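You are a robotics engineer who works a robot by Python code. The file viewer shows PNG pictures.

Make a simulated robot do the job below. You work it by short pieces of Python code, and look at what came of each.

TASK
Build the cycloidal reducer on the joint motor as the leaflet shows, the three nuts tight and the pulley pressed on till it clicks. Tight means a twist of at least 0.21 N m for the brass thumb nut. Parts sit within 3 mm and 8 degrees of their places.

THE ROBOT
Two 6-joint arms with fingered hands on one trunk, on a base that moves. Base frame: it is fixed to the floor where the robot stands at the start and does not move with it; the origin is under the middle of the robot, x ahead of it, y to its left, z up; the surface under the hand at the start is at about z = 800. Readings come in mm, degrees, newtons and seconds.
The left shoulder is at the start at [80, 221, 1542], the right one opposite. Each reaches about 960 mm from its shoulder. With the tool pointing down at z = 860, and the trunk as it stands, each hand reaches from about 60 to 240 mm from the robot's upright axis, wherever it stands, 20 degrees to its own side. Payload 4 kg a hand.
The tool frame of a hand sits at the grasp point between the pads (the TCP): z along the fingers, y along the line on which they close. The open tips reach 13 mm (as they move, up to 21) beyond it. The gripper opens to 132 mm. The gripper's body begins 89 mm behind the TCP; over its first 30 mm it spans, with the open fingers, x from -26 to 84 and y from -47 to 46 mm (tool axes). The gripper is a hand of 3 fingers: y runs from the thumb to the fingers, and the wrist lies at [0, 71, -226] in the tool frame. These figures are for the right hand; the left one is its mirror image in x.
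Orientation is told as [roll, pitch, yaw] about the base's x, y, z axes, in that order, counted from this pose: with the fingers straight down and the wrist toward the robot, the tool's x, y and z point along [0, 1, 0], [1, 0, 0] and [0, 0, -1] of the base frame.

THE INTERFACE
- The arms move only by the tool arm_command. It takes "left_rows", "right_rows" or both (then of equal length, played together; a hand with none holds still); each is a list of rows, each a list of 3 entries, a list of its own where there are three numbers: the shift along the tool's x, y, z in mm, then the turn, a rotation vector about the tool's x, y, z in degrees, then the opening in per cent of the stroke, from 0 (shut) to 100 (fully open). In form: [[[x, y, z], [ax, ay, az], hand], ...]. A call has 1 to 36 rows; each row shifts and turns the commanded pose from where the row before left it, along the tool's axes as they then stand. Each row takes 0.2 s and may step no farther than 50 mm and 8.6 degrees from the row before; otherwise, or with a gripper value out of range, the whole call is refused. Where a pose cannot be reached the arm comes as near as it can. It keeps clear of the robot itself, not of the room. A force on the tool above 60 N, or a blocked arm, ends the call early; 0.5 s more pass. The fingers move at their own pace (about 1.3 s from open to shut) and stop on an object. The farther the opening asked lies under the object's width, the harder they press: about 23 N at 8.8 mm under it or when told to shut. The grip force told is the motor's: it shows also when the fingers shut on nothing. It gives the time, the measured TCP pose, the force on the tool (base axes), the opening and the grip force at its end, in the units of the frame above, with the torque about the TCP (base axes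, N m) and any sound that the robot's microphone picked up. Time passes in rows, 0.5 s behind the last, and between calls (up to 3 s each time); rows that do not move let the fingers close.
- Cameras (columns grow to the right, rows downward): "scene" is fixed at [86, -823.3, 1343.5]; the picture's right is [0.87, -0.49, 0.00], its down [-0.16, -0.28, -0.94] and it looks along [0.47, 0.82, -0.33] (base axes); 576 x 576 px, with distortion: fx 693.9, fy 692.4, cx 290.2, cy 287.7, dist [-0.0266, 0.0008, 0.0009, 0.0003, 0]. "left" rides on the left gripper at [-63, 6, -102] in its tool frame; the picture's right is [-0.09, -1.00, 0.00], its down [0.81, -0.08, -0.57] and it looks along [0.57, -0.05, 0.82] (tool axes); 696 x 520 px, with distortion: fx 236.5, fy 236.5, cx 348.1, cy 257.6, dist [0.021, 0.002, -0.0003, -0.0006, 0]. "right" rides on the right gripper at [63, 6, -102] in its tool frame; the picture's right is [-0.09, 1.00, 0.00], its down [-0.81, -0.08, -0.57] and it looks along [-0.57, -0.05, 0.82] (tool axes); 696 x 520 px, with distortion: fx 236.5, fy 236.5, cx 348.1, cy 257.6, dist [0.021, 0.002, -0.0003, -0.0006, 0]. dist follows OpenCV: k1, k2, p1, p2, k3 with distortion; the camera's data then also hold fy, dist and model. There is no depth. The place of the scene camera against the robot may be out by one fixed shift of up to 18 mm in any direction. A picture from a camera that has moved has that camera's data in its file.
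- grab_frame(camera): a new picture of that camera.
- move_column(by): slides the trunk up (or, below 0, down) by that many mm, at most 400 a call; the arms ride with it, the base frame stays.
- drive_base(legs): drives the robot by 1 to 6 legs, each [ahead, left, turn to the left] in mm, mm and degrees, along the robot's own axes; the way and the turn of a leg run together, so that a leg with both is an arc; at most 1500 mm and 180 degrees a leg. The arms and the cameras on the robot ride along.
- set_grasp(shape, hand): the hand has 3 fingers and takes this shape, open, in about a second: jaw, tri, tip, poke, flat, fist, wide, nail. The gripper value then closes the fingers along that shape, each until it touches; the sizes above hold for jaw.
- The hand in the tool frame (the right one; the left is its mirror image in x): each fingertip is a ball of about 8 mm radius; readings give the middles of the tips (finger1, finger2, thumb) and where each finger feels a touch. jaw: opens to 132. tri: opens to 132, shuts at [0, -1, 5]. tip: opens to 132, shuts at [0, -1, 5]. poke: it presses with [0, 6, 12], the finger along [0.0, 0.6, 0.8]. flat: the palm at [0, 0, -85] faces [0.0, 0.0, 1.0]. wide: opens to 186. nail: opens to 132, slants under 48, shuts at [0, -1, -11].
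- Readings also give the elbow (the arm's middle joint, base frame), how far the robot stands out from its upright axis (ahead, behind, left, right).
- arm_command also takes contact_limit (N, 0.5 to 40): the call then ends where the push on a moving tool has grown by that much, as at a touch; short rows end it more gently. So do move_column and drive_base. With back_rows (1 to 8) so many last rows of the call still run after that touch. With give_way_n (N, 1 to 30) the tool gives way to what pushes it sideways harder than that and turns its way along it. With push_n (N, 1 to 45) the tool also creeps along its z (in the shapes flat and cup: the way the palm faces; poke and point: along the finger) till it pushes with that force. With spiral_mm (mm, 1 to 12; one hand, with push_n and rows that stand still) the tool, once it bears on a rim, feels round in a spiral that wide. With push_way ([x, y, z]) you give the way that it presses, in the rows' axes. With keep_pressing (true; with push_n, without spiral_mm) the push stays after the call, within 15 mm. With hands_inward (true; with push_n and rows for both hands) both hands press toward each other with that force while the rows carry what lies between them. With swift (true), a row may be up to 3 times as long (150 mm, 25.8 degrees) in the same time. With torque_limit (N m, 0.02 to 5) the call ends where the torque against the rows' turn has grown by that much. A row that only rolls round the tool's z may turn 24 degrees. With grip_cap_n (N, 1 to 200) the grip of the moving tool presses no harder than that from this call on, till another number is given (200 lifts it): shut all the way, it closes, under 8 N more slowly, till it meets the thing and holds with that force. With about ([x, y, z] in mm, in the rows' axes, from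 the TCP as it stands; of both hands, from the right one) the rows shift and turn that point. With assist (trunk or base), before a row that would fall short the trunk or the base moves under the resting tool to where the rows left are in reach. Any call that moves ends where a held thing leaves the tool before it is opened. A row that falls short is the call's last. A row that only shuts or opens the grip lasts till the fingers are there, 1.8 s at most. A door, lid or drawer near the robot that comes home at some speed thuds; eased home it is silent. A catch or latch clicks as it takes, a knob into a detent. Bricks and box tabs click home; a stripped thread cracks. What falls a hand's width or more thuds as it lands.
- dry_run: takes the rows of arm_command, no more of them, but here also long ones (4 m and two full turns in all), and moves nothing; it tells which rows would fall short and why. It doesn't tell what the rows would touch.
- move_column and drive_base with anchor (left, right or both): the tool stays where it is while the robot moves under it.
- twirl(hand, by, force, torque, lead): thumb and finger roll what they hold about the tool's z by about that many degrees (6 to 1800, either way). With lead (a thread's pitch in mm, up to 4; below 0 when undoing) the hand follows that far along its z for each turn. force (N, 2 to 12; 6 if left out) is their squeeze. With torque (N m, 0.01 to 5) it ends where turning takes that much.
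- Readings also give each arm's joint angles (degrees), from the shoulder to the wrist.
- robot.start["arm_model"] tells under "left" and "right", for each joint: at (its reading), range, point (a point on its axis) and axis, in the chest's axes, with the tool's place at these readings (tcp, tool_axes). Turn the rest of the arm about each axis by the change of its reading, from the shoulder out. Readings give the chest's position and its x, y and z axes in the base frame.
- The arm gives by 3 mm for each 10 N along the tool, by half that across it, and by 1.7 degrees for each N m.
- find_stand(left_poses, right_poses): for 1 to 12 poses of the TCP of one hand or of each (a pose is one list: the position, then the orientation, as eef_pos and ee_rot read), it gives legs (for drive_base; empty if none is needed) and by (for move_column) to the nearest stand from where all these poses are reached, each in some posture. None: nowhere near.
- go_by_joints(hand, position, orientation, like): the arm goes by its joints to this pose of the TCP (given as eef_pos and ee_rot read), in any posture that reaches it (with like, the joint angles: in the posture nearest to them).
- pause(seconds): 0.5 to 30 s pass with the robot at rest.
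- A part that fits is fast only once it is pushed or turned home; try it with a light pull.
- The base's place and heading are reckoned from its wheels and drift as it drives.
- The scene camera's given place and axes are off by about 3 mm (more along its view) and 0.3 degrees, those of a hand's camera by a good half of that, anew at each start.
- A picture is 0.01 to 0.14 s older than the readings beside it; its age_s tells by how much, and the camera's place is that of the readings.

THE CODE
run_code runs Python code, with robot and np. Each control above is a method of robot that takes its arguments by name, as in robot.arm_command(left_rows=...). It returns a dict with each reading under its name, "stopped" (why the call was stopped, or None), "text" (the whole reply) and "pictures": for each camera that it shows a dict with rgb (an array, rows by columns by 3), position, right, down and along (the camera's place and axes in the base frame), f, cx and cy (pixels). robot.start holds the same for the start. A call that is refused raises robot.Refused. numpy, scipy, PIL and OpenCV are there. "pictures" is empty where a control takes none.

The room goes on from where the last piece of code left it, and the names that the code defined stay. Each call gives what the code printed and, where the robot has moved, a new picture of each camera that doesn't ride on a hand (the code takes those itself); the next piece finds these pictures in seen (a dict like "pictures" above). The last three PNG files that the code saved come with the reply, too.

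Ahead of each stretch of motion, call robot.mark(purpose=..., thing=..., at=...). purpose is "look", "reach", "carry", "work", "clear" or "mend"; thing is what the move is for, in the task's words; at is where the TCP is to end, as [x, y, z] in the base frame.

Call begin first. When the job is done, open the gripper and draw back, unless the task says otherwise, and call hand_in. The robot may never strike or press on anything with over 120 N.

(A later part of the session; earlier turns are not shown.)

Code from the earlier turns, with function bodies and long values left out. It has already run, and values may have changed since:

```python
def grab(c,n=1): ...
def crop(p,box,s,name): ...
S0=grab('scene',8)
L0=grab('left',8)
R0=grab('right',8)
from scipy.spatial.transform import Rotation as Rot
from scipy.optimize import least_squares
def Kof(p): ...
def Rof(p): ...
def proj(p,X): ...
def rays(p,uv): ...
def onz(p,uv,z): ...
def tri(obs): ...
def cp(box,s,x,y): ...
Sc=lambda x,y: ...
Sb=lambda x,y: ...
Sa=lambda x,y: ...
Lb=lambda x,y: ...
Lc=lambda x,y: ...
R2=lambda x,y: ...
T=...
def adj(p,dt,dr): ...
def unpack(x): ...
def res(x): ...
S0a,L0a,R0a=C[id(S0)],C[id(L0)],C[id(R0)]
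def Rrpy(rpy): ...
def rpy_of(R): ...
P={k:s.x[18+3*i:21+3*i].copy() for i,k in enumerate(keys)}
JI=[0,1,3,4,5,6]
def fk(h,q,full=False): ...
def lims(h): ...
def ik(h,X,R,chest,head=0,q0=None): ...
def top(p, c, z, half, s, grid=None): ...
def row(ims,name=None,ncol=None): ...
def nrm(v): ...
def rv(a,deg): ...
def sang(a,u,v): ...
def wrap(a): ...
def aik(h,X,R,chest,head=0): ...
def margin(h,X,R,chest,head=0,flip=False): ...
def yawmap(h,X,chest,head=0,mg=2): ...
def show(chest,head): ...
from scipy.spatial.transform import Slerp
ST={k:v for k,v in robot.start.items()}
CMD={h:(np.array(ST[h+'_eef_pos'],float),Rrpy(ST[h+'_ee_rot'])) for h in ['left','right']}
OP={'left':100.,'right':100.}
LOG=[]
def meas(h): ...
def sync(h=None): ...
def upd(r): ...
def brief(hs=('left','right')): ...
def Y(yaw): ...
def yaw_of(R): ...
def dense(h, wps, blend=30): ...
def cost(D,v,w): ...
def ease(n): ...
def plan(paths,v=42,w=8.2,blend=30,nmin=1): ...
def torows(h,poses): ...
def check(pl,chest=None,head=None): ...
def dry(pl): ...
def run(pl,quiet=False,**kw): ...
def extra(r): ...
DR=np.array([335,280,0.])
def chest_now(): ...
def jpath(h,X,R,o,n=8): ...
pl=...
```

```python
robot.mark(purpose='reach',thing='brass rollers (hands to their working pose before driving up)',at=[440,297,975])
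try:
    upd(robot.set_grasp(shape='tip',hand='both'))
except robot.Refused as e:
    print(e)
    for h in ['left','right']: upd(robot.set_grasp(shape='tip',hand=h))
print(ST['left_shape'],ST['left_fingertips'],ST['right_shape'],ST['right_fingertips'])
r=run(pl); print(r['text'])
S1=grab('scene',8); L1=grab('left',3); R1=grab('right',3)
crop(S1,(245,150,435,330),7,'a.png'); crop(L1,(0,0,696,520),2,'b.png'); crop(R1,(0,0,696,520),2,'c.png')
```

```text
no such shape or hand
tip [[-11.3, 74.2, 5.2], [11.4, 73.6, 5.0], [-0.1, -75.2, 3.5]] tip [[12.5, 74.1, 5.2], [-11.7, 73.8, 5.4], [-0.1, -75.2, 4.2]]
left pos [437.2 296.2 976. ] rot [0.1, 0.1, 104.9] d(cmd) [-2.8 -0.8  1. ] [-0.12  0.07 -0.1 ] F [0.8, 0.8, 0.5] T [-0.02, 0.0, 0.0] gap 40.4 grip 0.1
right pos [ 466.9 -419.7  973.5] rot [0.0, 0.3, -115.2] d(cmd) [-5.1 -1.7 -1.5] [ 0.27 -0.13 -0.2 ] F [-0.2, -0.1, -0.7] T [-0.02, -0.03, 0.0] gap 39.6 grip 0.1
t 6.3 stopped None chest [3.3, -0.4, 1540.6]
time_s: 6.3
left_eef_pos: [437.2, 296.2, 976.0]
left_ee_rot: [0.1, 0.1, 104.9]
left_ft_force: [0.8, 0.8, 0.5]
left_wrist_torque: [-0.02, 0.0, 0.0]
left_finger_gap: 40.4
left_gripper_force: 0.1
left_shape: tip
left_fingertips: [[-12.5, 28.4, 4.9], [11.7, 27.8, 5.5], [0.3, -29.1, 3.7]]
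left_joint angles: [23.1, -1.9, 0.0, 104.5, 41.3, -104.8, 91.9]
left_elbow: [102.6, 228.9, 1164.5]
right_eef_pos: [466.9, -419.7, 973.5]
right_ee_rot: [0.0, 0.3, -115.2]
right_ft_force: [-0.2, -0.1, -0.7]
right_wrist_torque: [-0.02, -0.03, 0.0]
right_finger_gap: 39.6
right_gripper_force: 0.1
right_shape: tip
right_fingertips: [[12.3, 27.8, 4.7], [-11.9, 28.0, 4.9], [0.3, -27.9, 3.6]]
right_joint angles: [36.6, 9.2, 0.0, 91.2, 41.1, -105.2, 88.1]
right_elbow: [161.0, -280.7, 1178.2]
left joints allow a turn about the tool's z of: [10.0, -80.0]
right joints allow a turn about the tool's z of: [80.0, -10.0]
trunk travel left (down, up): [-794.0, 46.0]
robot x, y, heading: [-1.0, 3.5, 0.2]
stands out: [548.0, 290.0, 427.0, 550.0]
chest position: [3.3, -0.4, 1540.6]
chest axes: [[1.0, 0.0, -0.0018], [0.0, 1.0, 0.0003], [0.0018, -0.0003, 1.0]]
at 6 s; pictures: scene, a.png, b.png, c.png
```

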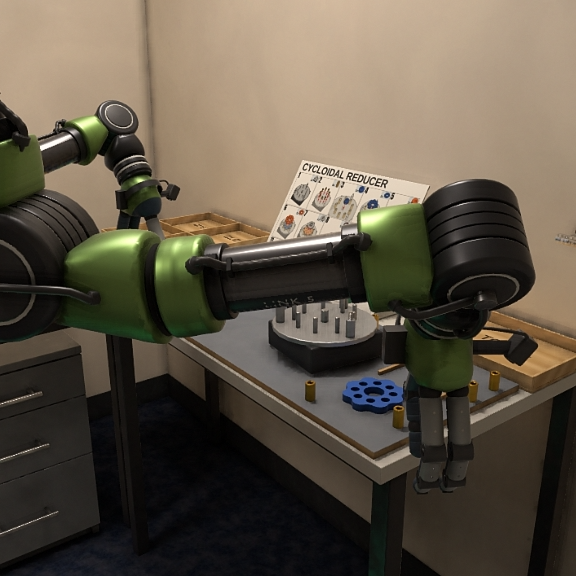

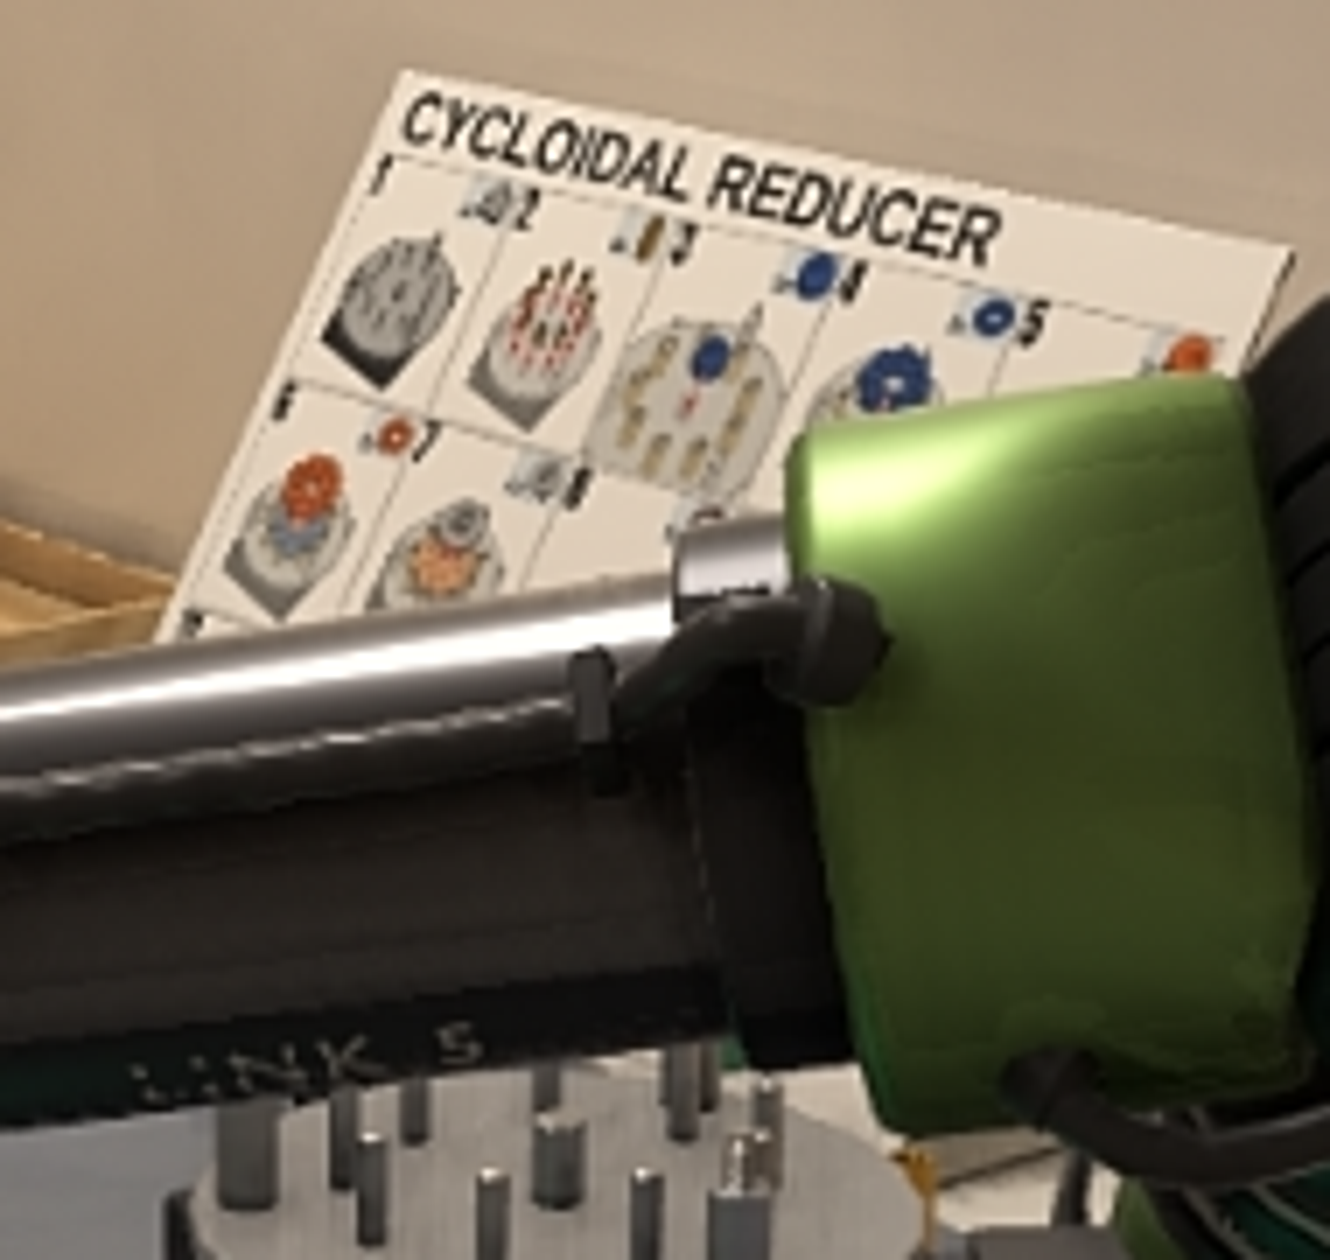

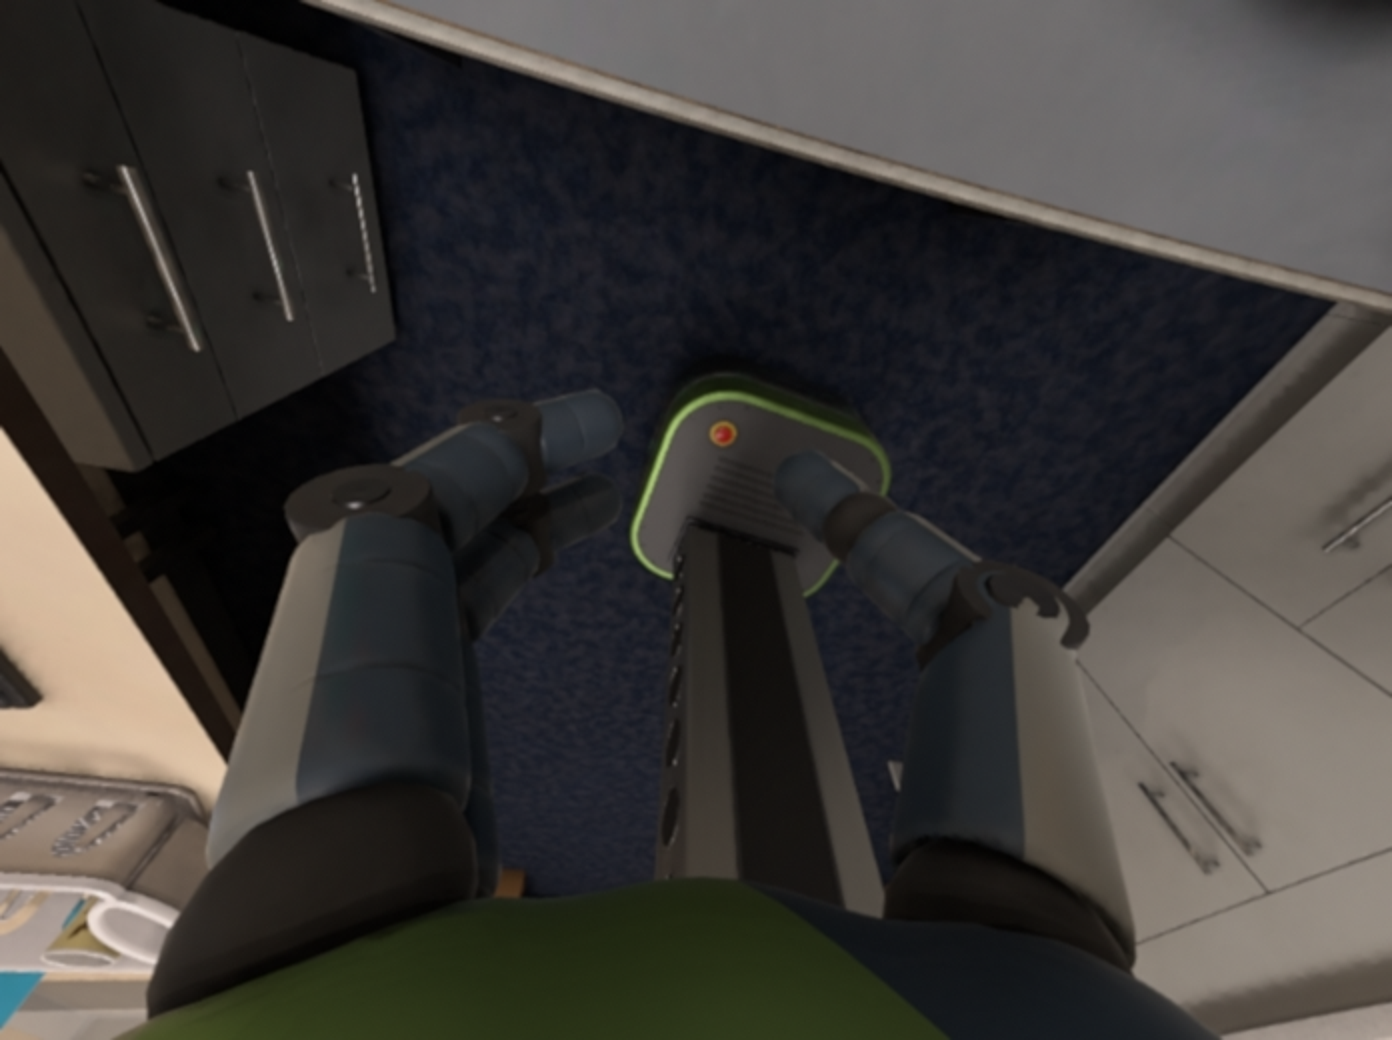

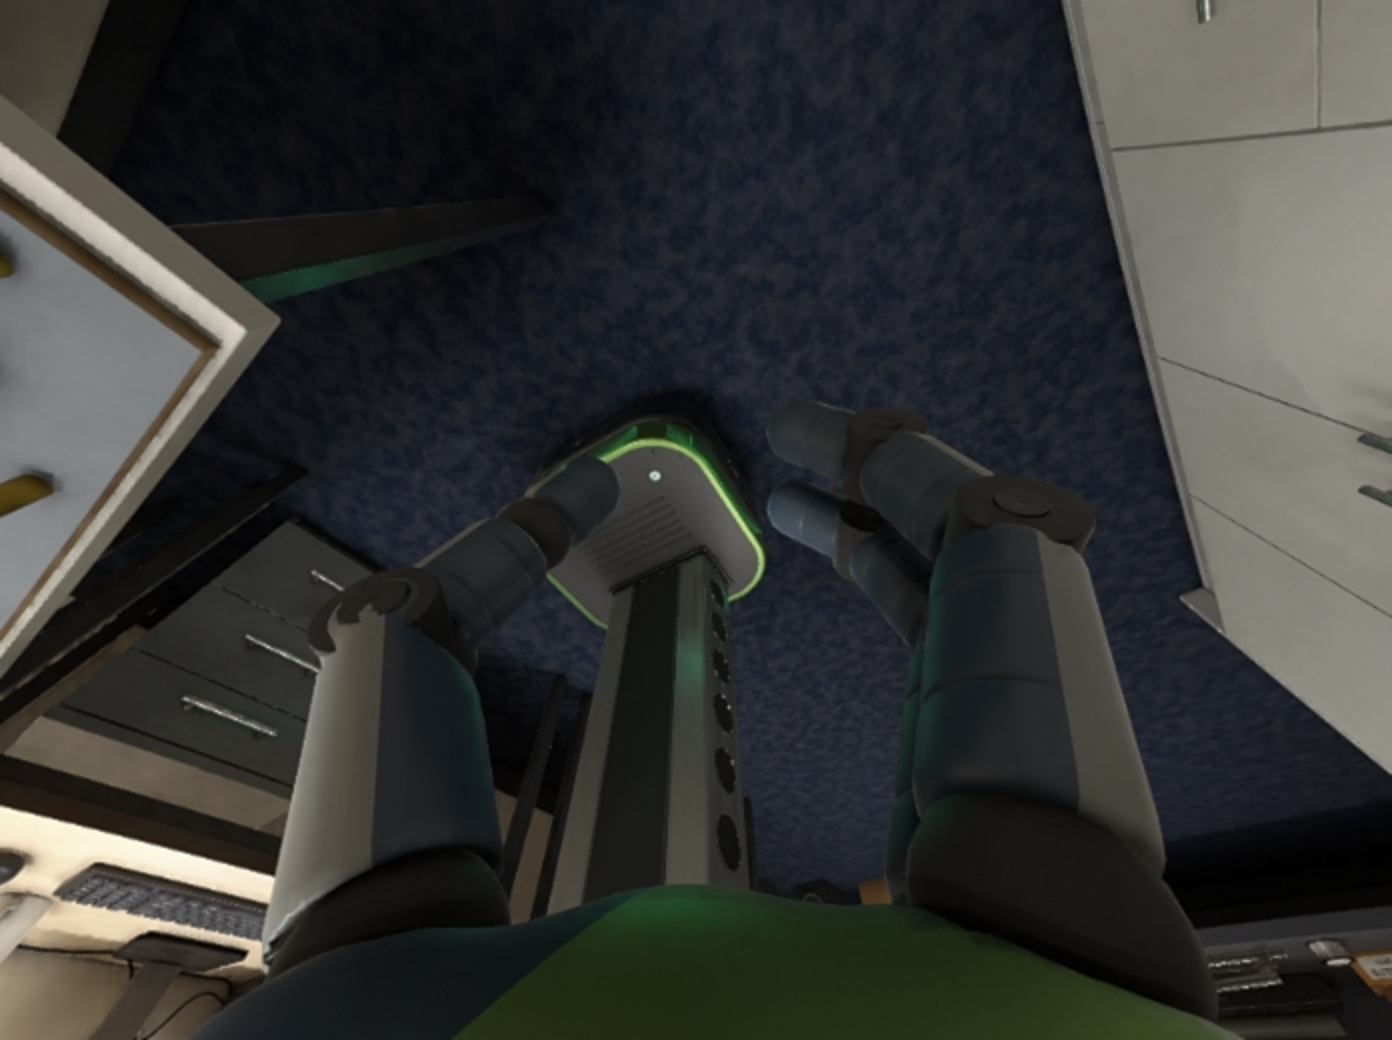

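```python
robot.mark(purpose='reach',thing='brass rollers (drive up to the table)',at=[775,577,976])
r=upd(robot.drive_base(legs=[[338,279,0]])); sync(); print(r['text'])
S2=grab('scene',6); L2=grab('left',6); R2p=grab('right',6)
crop(L2,(0,0,696,520),2,'b.png'); crop(R2p,(0,0,696,520),2,'c.png')
```

```text
time_s: 9.9
left_eef_pos: [774.9, 579.7, 976.2]
left_ee_rot: [-0.1, 0.2, 105.2]
left_ft_force: [0.4, 0.5, -1.0]
left_wrist_torque: [-0.03, -0.01, 0.0]
left_finger_gap: 40.4
left_gripper_force: 0.1
left_shape: tip
left_fingertips: [[-12.5, 28.4, 4.9], [11.7, 27.8, 5.5], [0.3, -29.1, 3.7]]
left_joint angles: [23.2, -1.9, 0.0, 104.5, 41.3, -104.8, 91.9]
left_elbow: [438.1, 513.3, 1162.3]
right_eef_pos: [807.1, -134.8, 974.9]
right_ee_rot: [0.0, 0.3, -114.9]
right_ft_force: [-0.2, 0.6, -0.1]
right_wrist_torque: [0.01, -0.03, 0.0]
right_finger_gap: 39.6
right_gripper_force: 0.1
right_shape: tip
right_fingertips: [[12.3, 27.8, 4.7], [-11.9, 28.0, 4.9], [0.3, -27.9, 3.6]]
right_joint angles: [36.6, 9.2, 0.0, 91.2, 41.1, -105.2, 88.1]
right_elbow: [496.5, 7.3, 1178.2]
trunk travel left (down, up): [-793.0, 47.0]
robot x, y, heading: [335.7, 284.9, 0.5]
stands out: [547.0, 290.0, 427.0, 551.0]
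chest position: [340.7, 281.2, 1540.3]
chest axes: [[1.0, 0.0047, -0.0013], [-0.0047, 1.0, 0.0007], [0.0013, -0.0007, 1.0]]
at 10 s; pictures: scene, b.png, c.png
```

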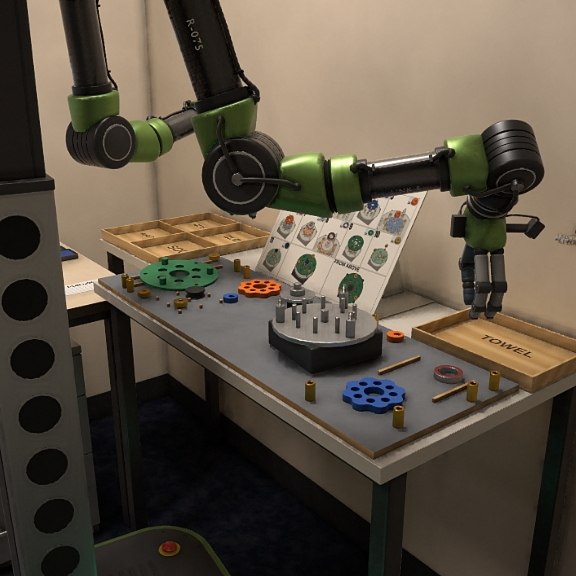

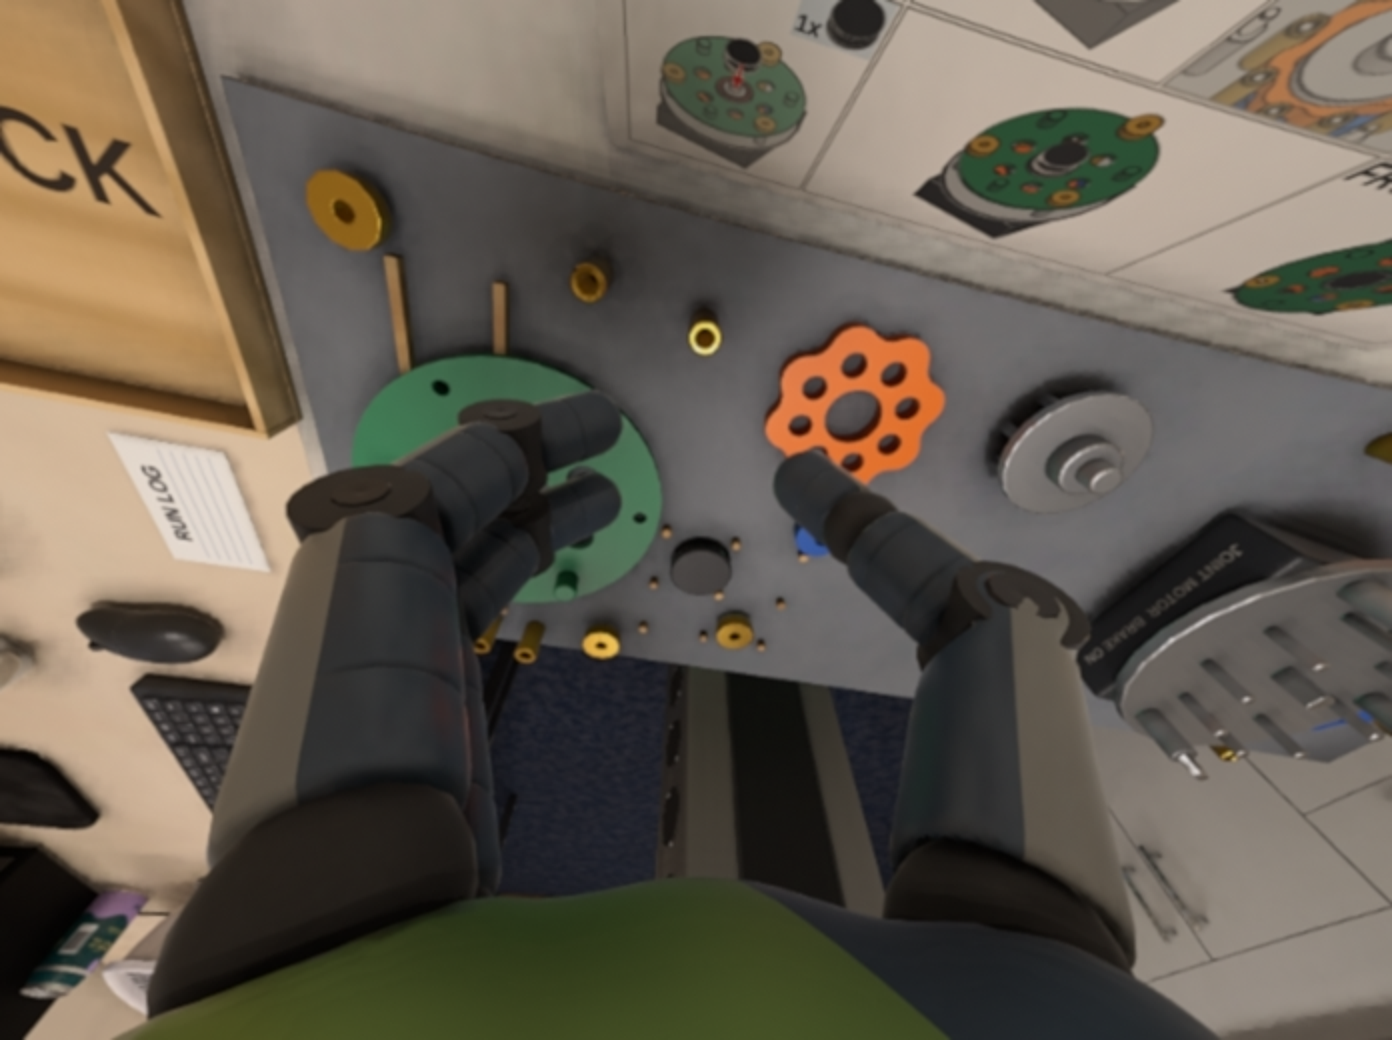

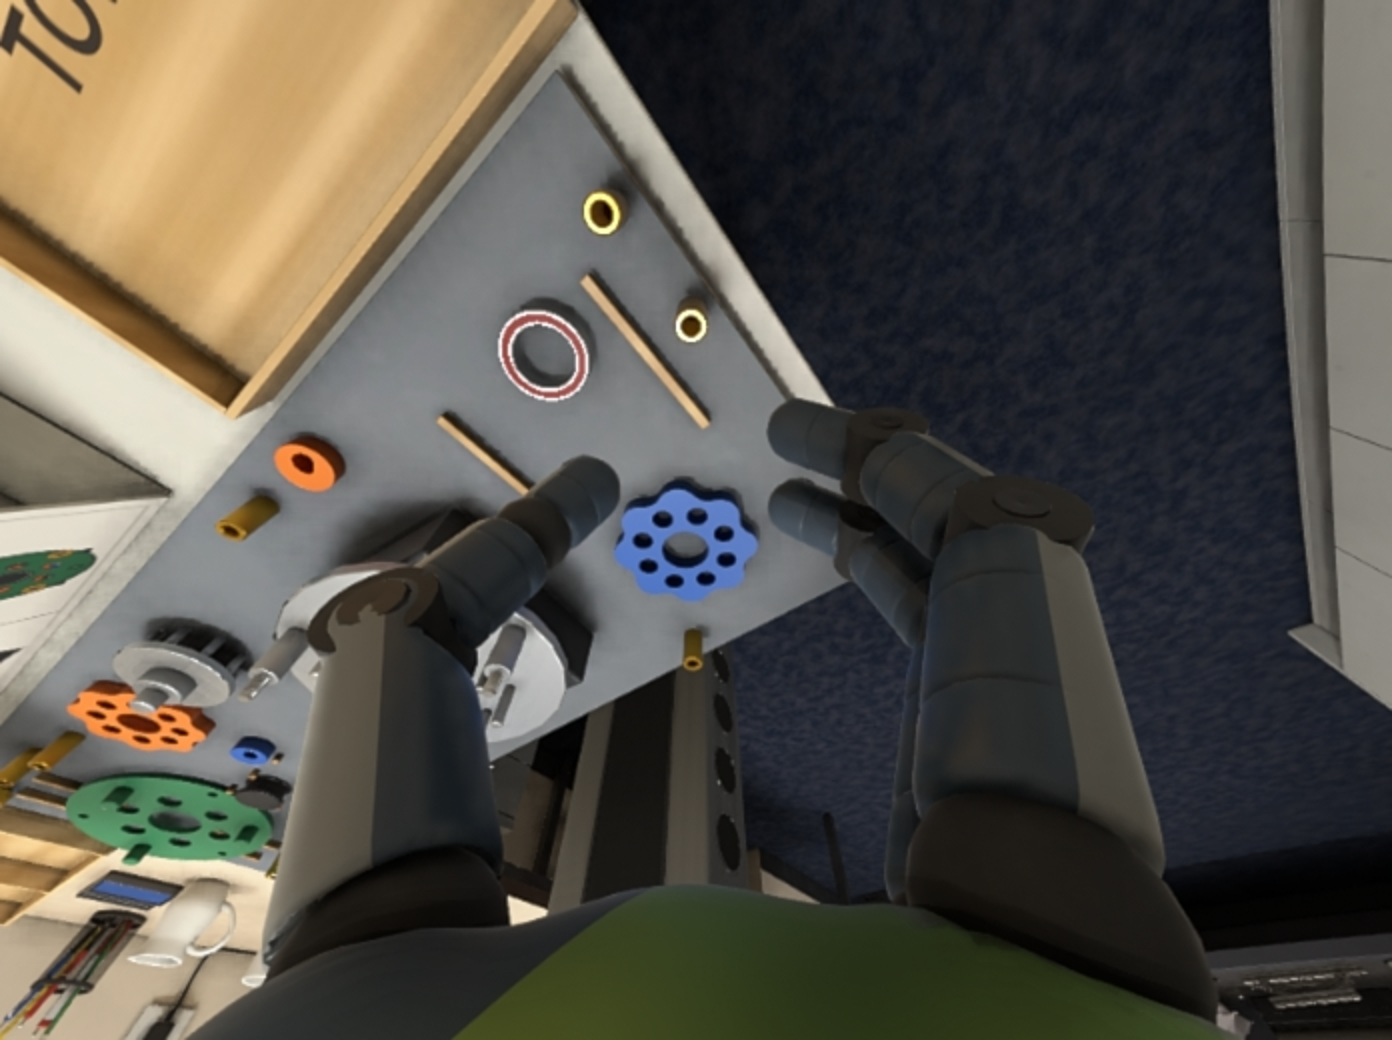

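```python
row([top(L2,P[k],P[k][2],25,7,10) for k in ['sl6','sl7','sl8','nut1','nut2','nut3','pulley']]+[top(R2p,P[k],P[k][2],25,7,10) for k in ['sl1','sl3','sl4','sl5','ocam']],'a.png',4)
crop(L2,(480,170,696,400),6,'b.png'); crop(R2p,(20,200,300,440),5,'c.png')
for h,p in [('left',L2),('right',R2p)]:
    X,R=meas(h); print(R.T@(p['position']-X),np.round(Rof(p)@R,4).tolist())
```

```text
[ -64.31    5.33 -101.81] [[-0.0916, -0.9958, 0.0003], [0.8146, -0.0751, -0.5751], [0.5727, -0.0524, 0.8181]]
[  62.28    5.61 -102.23] [[-0.0946, 0.9955, -0.0006], [-0.8137, -0.0777, -0.5761], [-0.5736, -0.054, 0.8174]]
at 10 s; pictures: a.png, b.png, c.png
```

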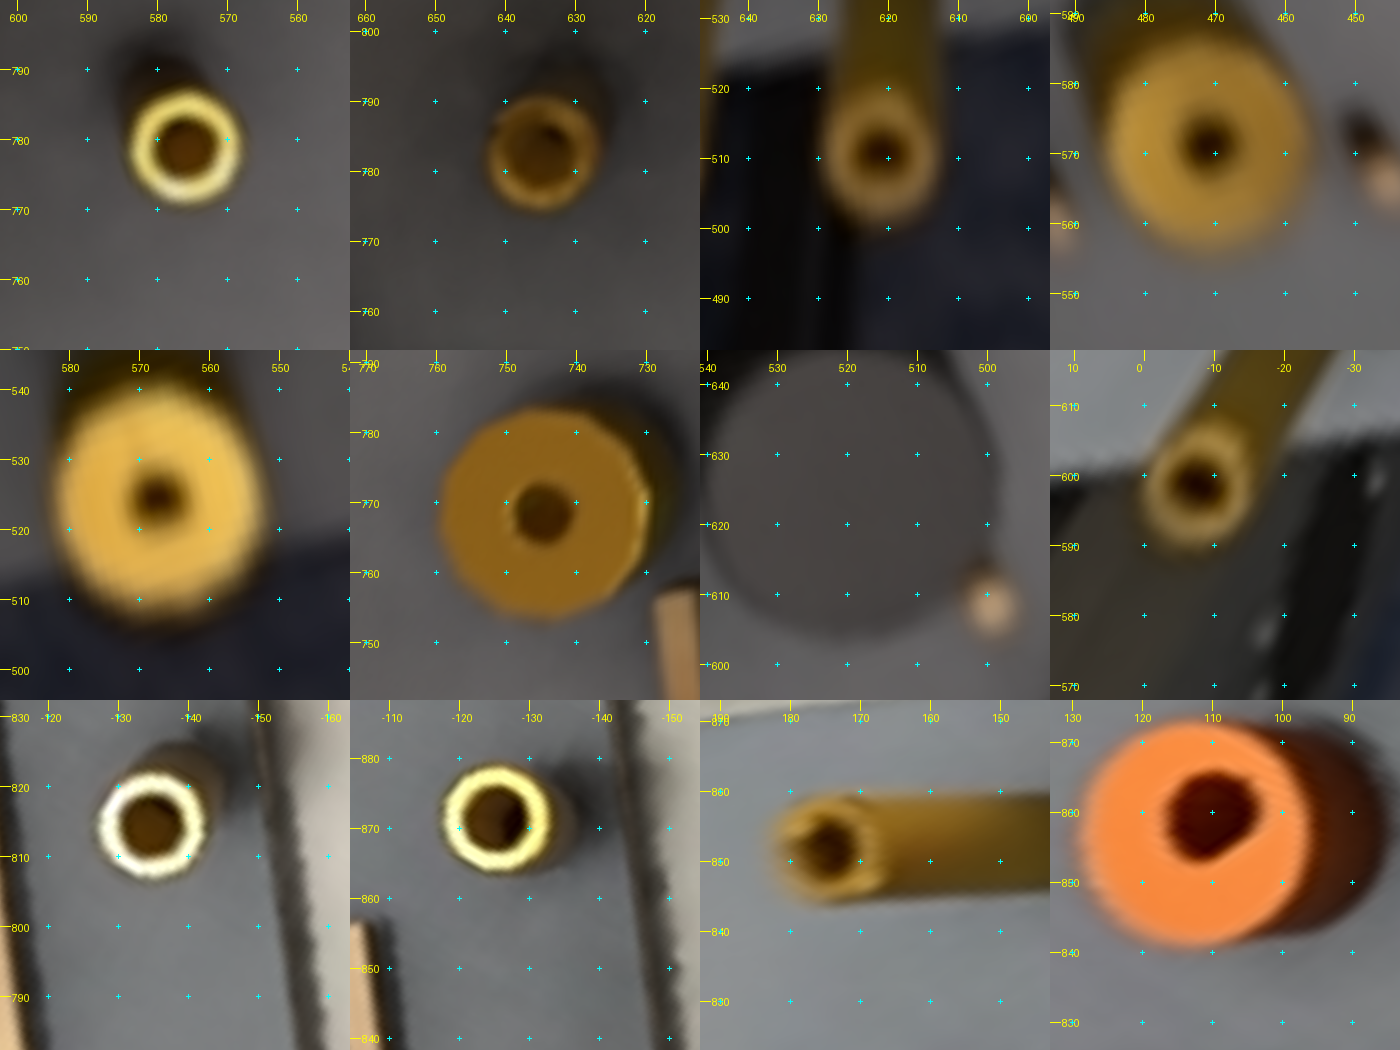

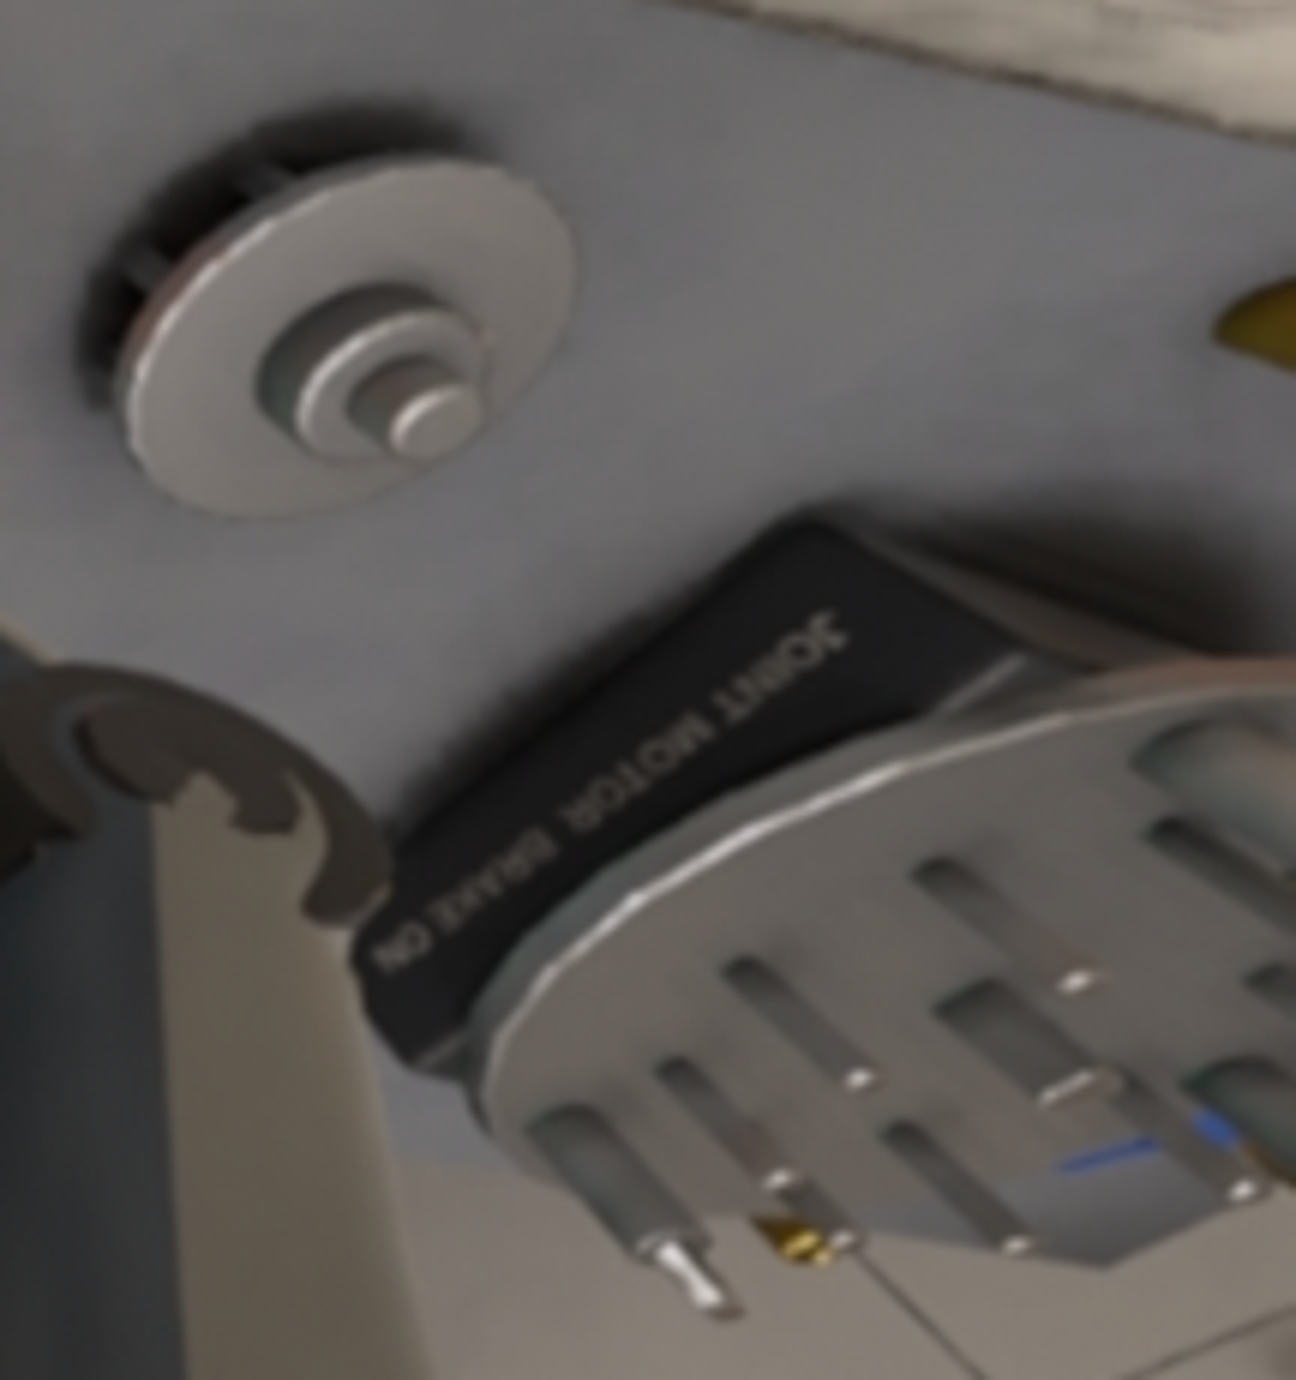

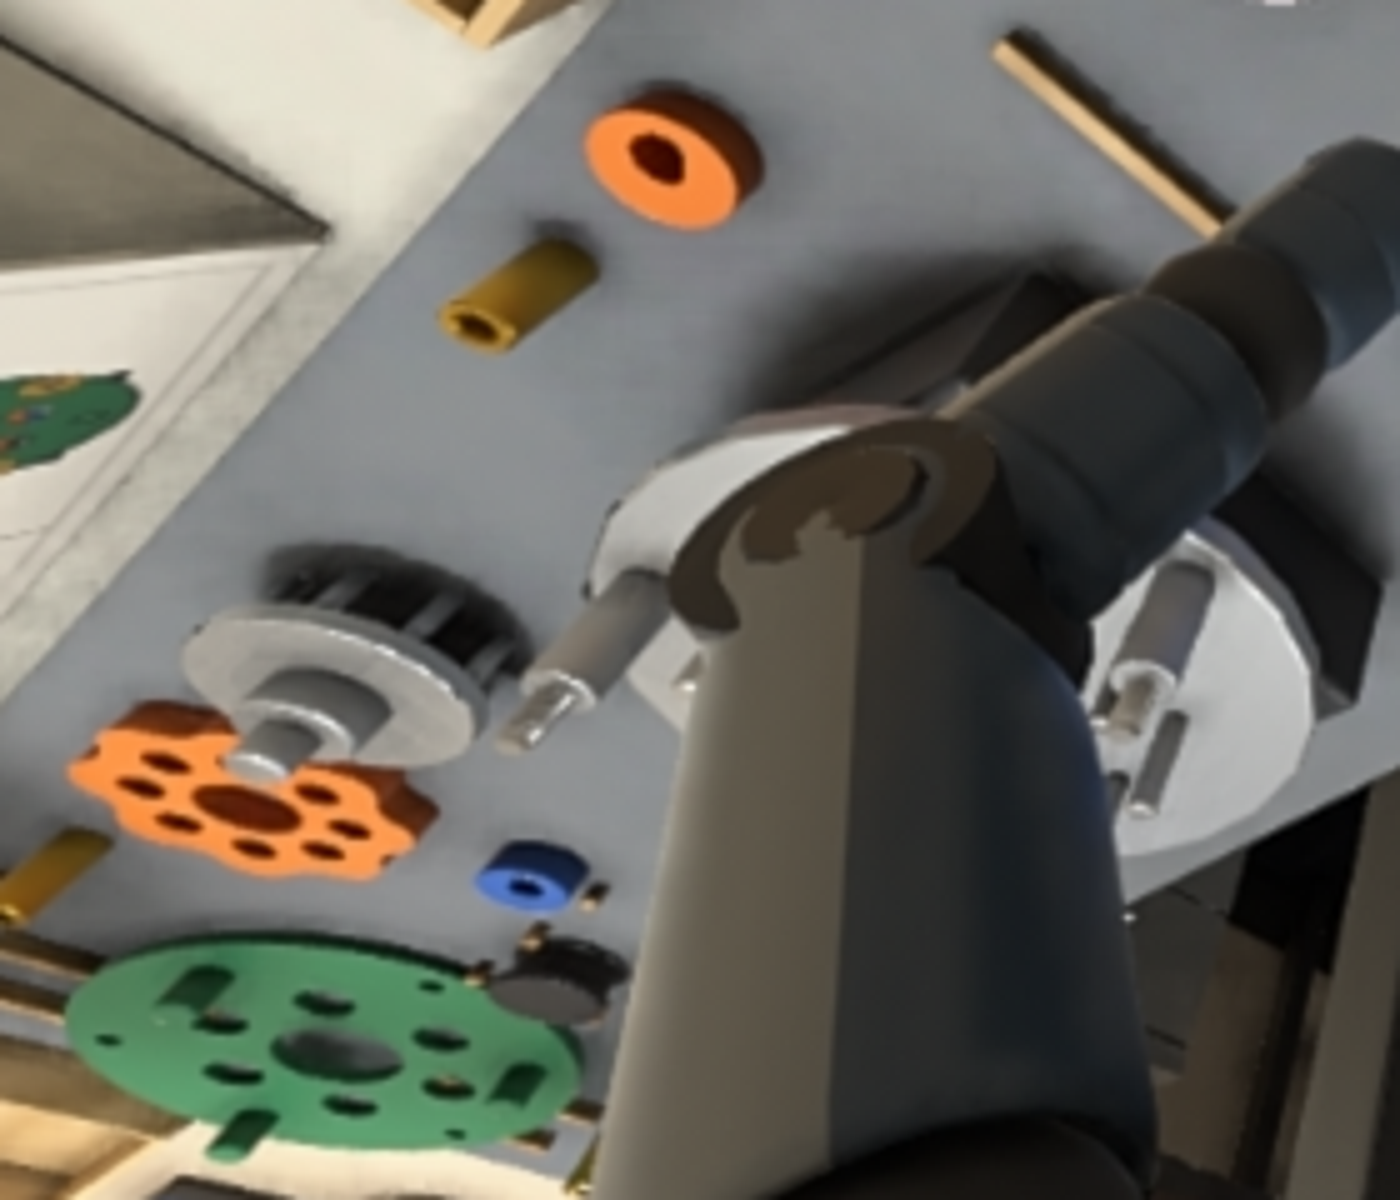

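```python
from scipy.ndimage import map_coordinates, gaussian_filter1d
def samp(p,X):
    uv=proj(p,X.reshape(-1,3)); src=p['f32'] if 'f32' in p else p['rgb'].astype(np.float32)
    o=np.stack([map_coordinates(src[...,k],[uv[:,1],uv[:,0]],order=3 if len(uv)>300000 else 1,mode='nearest') for k in range(3)],-1)
    return o.reshape(X.shape[:-1]+(3,))
def edges(p,c,z,r,w,angs,feat=None,sign=0):
    rr=np.arange(max(.2,r-w),r+w,0.1); a=np.radians(angs)
    X=np.stack([c[0]+np.outer(np.cos(a),rr),c[1]+np.outer(np.sin(a),rr),np.full((len(a),len(rr)),z)],-1)
    I=samp(p,X); mmpp=np.linalg.norm(np.array([c[0],c[1],z])-p['position'])/p['f']
    if feat is not None: I=feat(I)[...,None]
    g=gaussian_filter1d(I,max(1,.6*mmpp/.1),axis=1,order=1,mode='nearest')
    m=np.linalg.norm(g,axis=-1) if sign==0 else sign*g.mean(-1)
    i=m.argmax(1); ok=(i>0)&(i<len(rr)-1); st=m[np.arange(len(a)),i]
    return np.c_[c[0]+rr[i]*np.cos(a),c[1]+rr[i]*np.sin(a)][ok],st[ok]
def circ(p,c,z,r,w=2.5,angs=None,feat=None,sign=0,fixr=False,it=3):
    angs=np.arange(0,360,6) if angs is None else np.array(angs); c=np.array(c[:2],float)
    for k in range(it):
        E,st=edges(p,c,z,r,w if k==0 else max(1.2,w*.6),angs,feat,sign)
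        wt=np.clip(st/np.median(st),0,1)
        f=lambda x:(np.linalg.norm(E-x[:2],axis=1)-(r if fixr else x[2]))*wt
        s=least_squares(f,[*c,r],loss='cauchy',f_scale=.25); c=s.x[:2]; r=r if fixr else s.x[2]
    return np.array([*c,z]),round(float(r),2),round(float(np.median(np.abs(s.fun))),2)
OB={k:[(p,np.array(uv)) for p,uv in v] for k,v in T.items()}
def addc(k,p,c,z,r,**kw):
    X,rr,e=circ(p,c,z,r,**kw); OB.setdefault(k,[]); OB[k]=[o for o in OB[k] if o[0] is not p]+[(p,proj(p,X)[0])]; print(k,X,rr,e); return X
addc('sl6',L2,(778.6,575.7),838.56,4.4,sign=1); addc('sl7',L2,(782.5,635),837.5,7.9)
addc('sl8',L2,(510.7,621.3),840,3.5,sign=1); addc('nut1',L2,(571,470.6),826,3.5,sign=1); addc('nut2',L2,(524.5,567.5),826,3.5,sign=1); addc('nut3',L2,(768.3,744.6),822,4.2,sign=1)
addc('pulley',L2,(624,519.5),826.9,20.8)
addc('sl1',R2p,(598.5,-7.5),841.9,4,sign=1); addc('sl3',R2p,(814.3,-135),841.2,4.3,sign=1); addc('sl4',R2p,(871.4,-125.3),841.7,4.3,sign=1); addc('sl5',R2p,(851.7,174.5),839.3,3.8,sign=1)
org=lambda I:I[...,0]-I[...,2]; blu=lambda I:I[...,2]-I[...,0]; grn=lambda I:I[...,1]-I[...,0]; lum=lambda I:I.mean(-1)
addc('ocam',R2p,(857,112.7),823.5,16,sign=-1,feat=lambda I:I[...,0]); addc('ocam',L0,onz(L0,T['ocam'][1][1],823.5),823.5,16,sign=-1,feat=lambda I:I[...,0])
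addc('bearing',R2p,onz(R2p,R2(545,355),824.5),824.5,23.5,sign=-1); addc('bearing',R0,onz(R0,T['bearing'][1][1],824.5),824.5,20,sign=0,feat=org,w=3.5)
addc('bluedisc',R2p,onz(R2p,R2(686,548),824),824,16.3,sign=1,feat=lambda I:I[...,2]); addc('bluedisc',R0,onz(R0,T['bluedisc'][1][1],824),824,16.3,sign=1,feat=lambda I:I[...,2])
addc('odisc',L2,onz(L2,R2(853,415),822),822,16.3,sign=1,feat=lambda I:I[...,0]); addc('odisc',L0,onz(L0,T['odisc'][1][1],822),822,16.3,sign=1,feat=lambda I:I[...,0])
Lz=lambda x,y:cp((480,170),6,x,y); Rz=lambda x,y:cp((20,200),5,x,y)
OB['carrier']+=[(L2,np.array(Lz(438,421))),(R2p,np.array(Rz(258,767)))]
OB['odisc']+=[(R2p,np.array(Rz(248,808)))]; OB['cover']+=[(R2p,np.array(Rz(338,1055)))]; OB['bcam']+=[(R2p,np.array(Rz(522,887)))]
OB['studF']+=[(R2p,np.array(Rz(514,743)))]; OB['studR']+=[(R2p,np.array(Rz(1125,730)))]; OB['studL']+=[(L2,np.array(Lz(720,1308)))]
OB['sl8']+=[(S0,np.array(Sb(240,231)))]; OB['nut1']+=[(S0,np.array(Sb(543,361)))]; OB['nut2']+=[(S0,np.array(Sb(326,305)))]
OB['sl9']=[(S0,np.array(Sb(210,208))),(L2,np.array(R2(481,648)))]
keys=list(OB)
def mount(p,dt,dr):
    Rc=Rof(p).T; return adj(p,Rc@dt,Rc@dr)
def odo(p,o):
    R=rv([0,0,1],o[2]); q=adj(p,np.zeros(3),[0,0,o[2]]); c=np.array([700,250,0]); q['position']=R@(p['position']-c)+c+[o[0],o[1],0]; return q
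def unpack(x):
    return {id(S0):odo(adj(S0,x[0:3],x[3:6]),x[18:21]),id(L0):odo(mount(L0,x[6:9],x[9:12]),x[18:21]),id(R0):odo(mount(R0,x[12:15],x[15:18]),x[18:21]),id(L2):mount(L2,x[6:9],x[9:12]),id(R2p):mount(R2p,x[12:15],x[15:18])}
def res(x):
    C=unpack(x); r=[]
    for i,k in enumerate(keys):
        X=x[21+3*i:24+3*i]
        for p,uv in OB[k]: r+=list((proj(C[id(p)],X)[0]-uv)/0.4)
    for grp in ['sl','nut','stud']:
        zz=np.array([x[23+3*i] for i,k in enumerate(keys) if k.startswith(grp)]); r+=list((zz-zz.mean())/.4)
    r+=list(x[0:3]/11)+list(x[3:6]/.3)+list(x[6:9]/1.2)+list(x[9:12]/.2)+list(x[12:15]/1.2)+list(x[15:18]/.2)+list(x[18:21]/[8,8,1])
    return np.array(r)
x0=np.r_[np.zeros(21),np.concatenate([P[k] for k in keys])]
s=least_squares(res,x0,loss='soft_l1'); print(s.cost,s.x[:21].reshape(-1,3)); C=unpack(s.x); BA=s.x[:21].copy()
for i,k in enumerate(keys):
    P[k]=s.x[21+3*i:24+3*i].copy(); print(k,P[k],[round(float(np.linalg.norm(proj(C[id(p)],P[k])[0]-uv)),1) for p,uv in OB[k]])
S0a,L0a,R0a,L2a,R2a=[C[id(p)] for p in (S0,L0,R0,L2,R2p)]
```

```text
sl6 [778.8  575.99 838.56] 4.6 0.03
sl7 [782.75 634.9  837.5 ] 7.91 0.11
sl8 [510.77 621.11 840.  ] 3.44 0.09
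nut1 [571.08 470.93 826.  ] 3.73 0.07
nut2 [524.38 567.34 826.  ] 3.54 0.09
nut3 [768.36 744.8  822.  ] 4.18 0.08
pulley [624.43 519.31 826.9 ] 21.49 0.16
sl1 [598.88  -7.97 841.9 ] 3.77 0.1
sl3 [ 814.4  -134.69  841.2 ] 4.74 0.09
sl4 [ 871.33 -125.21  841.7 ] 4.79 0.01
sl5 [851.56 174.48 839.3 ] 4.16 0.09
ocam [856.91 112.41 823.5 ] 16.0 0.09
ocam [852.31 107.84 823.5 ] 15.99 0.02
bearing [836.3  -57.31 824.5 ] 23.6 0.12
bearing [829.38 -58.07 824.5 ] 19.82 0.35
bluedisc [686.69 -53.79 824.  ] 16.0 0.06
bluedisc [679.6 -57.5 824. ] 16.16 0.05
odisc [763.8  478.56 822.  ] 15.93 0.06
odisc [760.61 477.08 822.  ] 15.64 0.03
17.29990309995794 [[ -0.95  -5.78 -13.21]
 [ -0.18  -0.07  -0.38]
 [ -0.15   0.14   0.15]
 [ -0.04   0.01   0.03]
 [  1.1    0.28  -0.12]
 [  0.    -0.05   0.17]
 [  4.4    3.16   0.1 ]]
bluedisc [685.85 -54.48 823.82] [0.1, 0.2, 0.2]
sl1 [598.07  -8.08 841.03] [0.1, 0.2, 0.4]
sl2 [ 666.22 -139.71  841.08] [0.2, 0.3]
sl3 [ 813.45 -135.43  840.84] [0.0, 0.4, 0.2]
sl4 [ 870.53 -126.24  840.98] [0.1, 0.9, 0.2]
bearing [836.11 -56.82 823.14] [0.2, 0.9, 0.8]
studR [715.04  55.6  913.69] [0.3, 0.0, 0.1]
studL [645.58 174.17 913.67] [0.1, 0.1, 0.2]
studF [781.87 175.23 913.71] [0.1, 0.1, 0.0]
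shaft [714.39 134.16 891.5 ] [0.2, 0.1]
ocam [856.97 111.63 823.31] [0.2, 0.1, 0.1]
sl5 [851.88 170.85 840.9 ] [1.1, 0.2, 0.1]
carrier [788.78 355.47 862.37] [0.2, 0.4, 0.3, 0.3]
odisc [763.85 479.17 823.55] [0.1, 0.0, 0.2, 0.1]
bcam [679.76 455.73 822.18] [0.1, 0.2, 0.2]
pulley [624.64 519.12 827.13] [0.2, 0.4, 0.3]
cover [639.34 651.44 824.52] [0.0, 0.1, 0.1]
sl6 [778.92 576.2  840.97] [0.2, 0.1, 0.1]
sl7 [783.07 634.36 840.84] [0.4, 0.1, 0.1]
nut3 [769.33 742.05 826.57] [0.3, 0.6, 0.1]
sl8 [511.5  621.12 841.01] [0.1, 0.2]
nut1 [571.53 471.27 826.77] [0.1, 0.1]
nut2 [525.   567.34 826.68] [0.1, 0.2]
sl9 [509.45 653.03 841.15] [0.3, 0.2]
at 10 s; pictures: none, as the robot has not moved
```

```python
def onplane(p,uv,X0,n):
    d=rays(p,uv); t=((X0-p['position'])@n)/(d@n); return (p['position']+d*t[:,None])
X,R=meas('right')
print('thumb',(onplane(R2a,[R2(589,486),R2(535,528),R2(490,570),R2(415,640),R2(370,800)],X,R[:,0])-X)@R)
print('f1',(onplane(R2a,[R2(798,430),R2(868,450),R2(920,490),R2(985,560),R2(1030,800)],X+12*R[:,0],R[:,0])-X)@R)
print('f2',(onplane(R2a,[R2(796,508),R2(850,535),R2(890,580)],X-12*R[:,0],R[:,0])-X)@R)
MC=np.mean([P[k][:2] for k in ['studR','studL','studF']],0); print(MC,[(np.linalg.norm(P[k][:2]-MC).round(1),np.degrees(np.arctan2(*(P[k][:2]-MC)[::-1])).round(1)) for k in ['studR','studL','studF']])
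def pin(a,z=897): return np.array([MC[0]+55*np.cos(np.radians(a)),MC[1]+55*np.sin(np.radians(a)),z])
row([top(L0a,pin(a),897,10,17,5) for a in [340,20,60,100,140,180]]+[top(L0a,P['studL'],913.7,10,17,5),top(L0a,P['studL'],901,12,14,5)],'a.png',4)
crop(S2,(265,280,385,350),11,'b.png')
crop(S2,(440,200,560,330),8,'c.png')
```

```text
thumb [[  0.   -27.54   3.35]
 [ -0.   -37.09 -13.78]
 [ -0.   -42.69 -27.73]
 [  0.   -49.79 -45.54]
 [  0.   -42.1  -72.44]]
f1 [[ 12.    25.98   0.53]
 [ 12.    38.52 -12.11]
 [ 12.    42.97 -28.81]
 [ 12.    44.82 -48.63]
 [ 12.    32.86 -81.27]]
f2 [[-12.    26.47   2.83]
 [-12.    37.28 -10.48]
 [-12.    41.43 -26.93]]
[714.17 135.  ] [(np.float64(79.4), np.float64(-89.4)), (np.float64(79.0), np.float64(150.3)), (np.float64(78.8), np.float64(30.7))]
at 10 s; pictures: a.png, b.png, c.png
```

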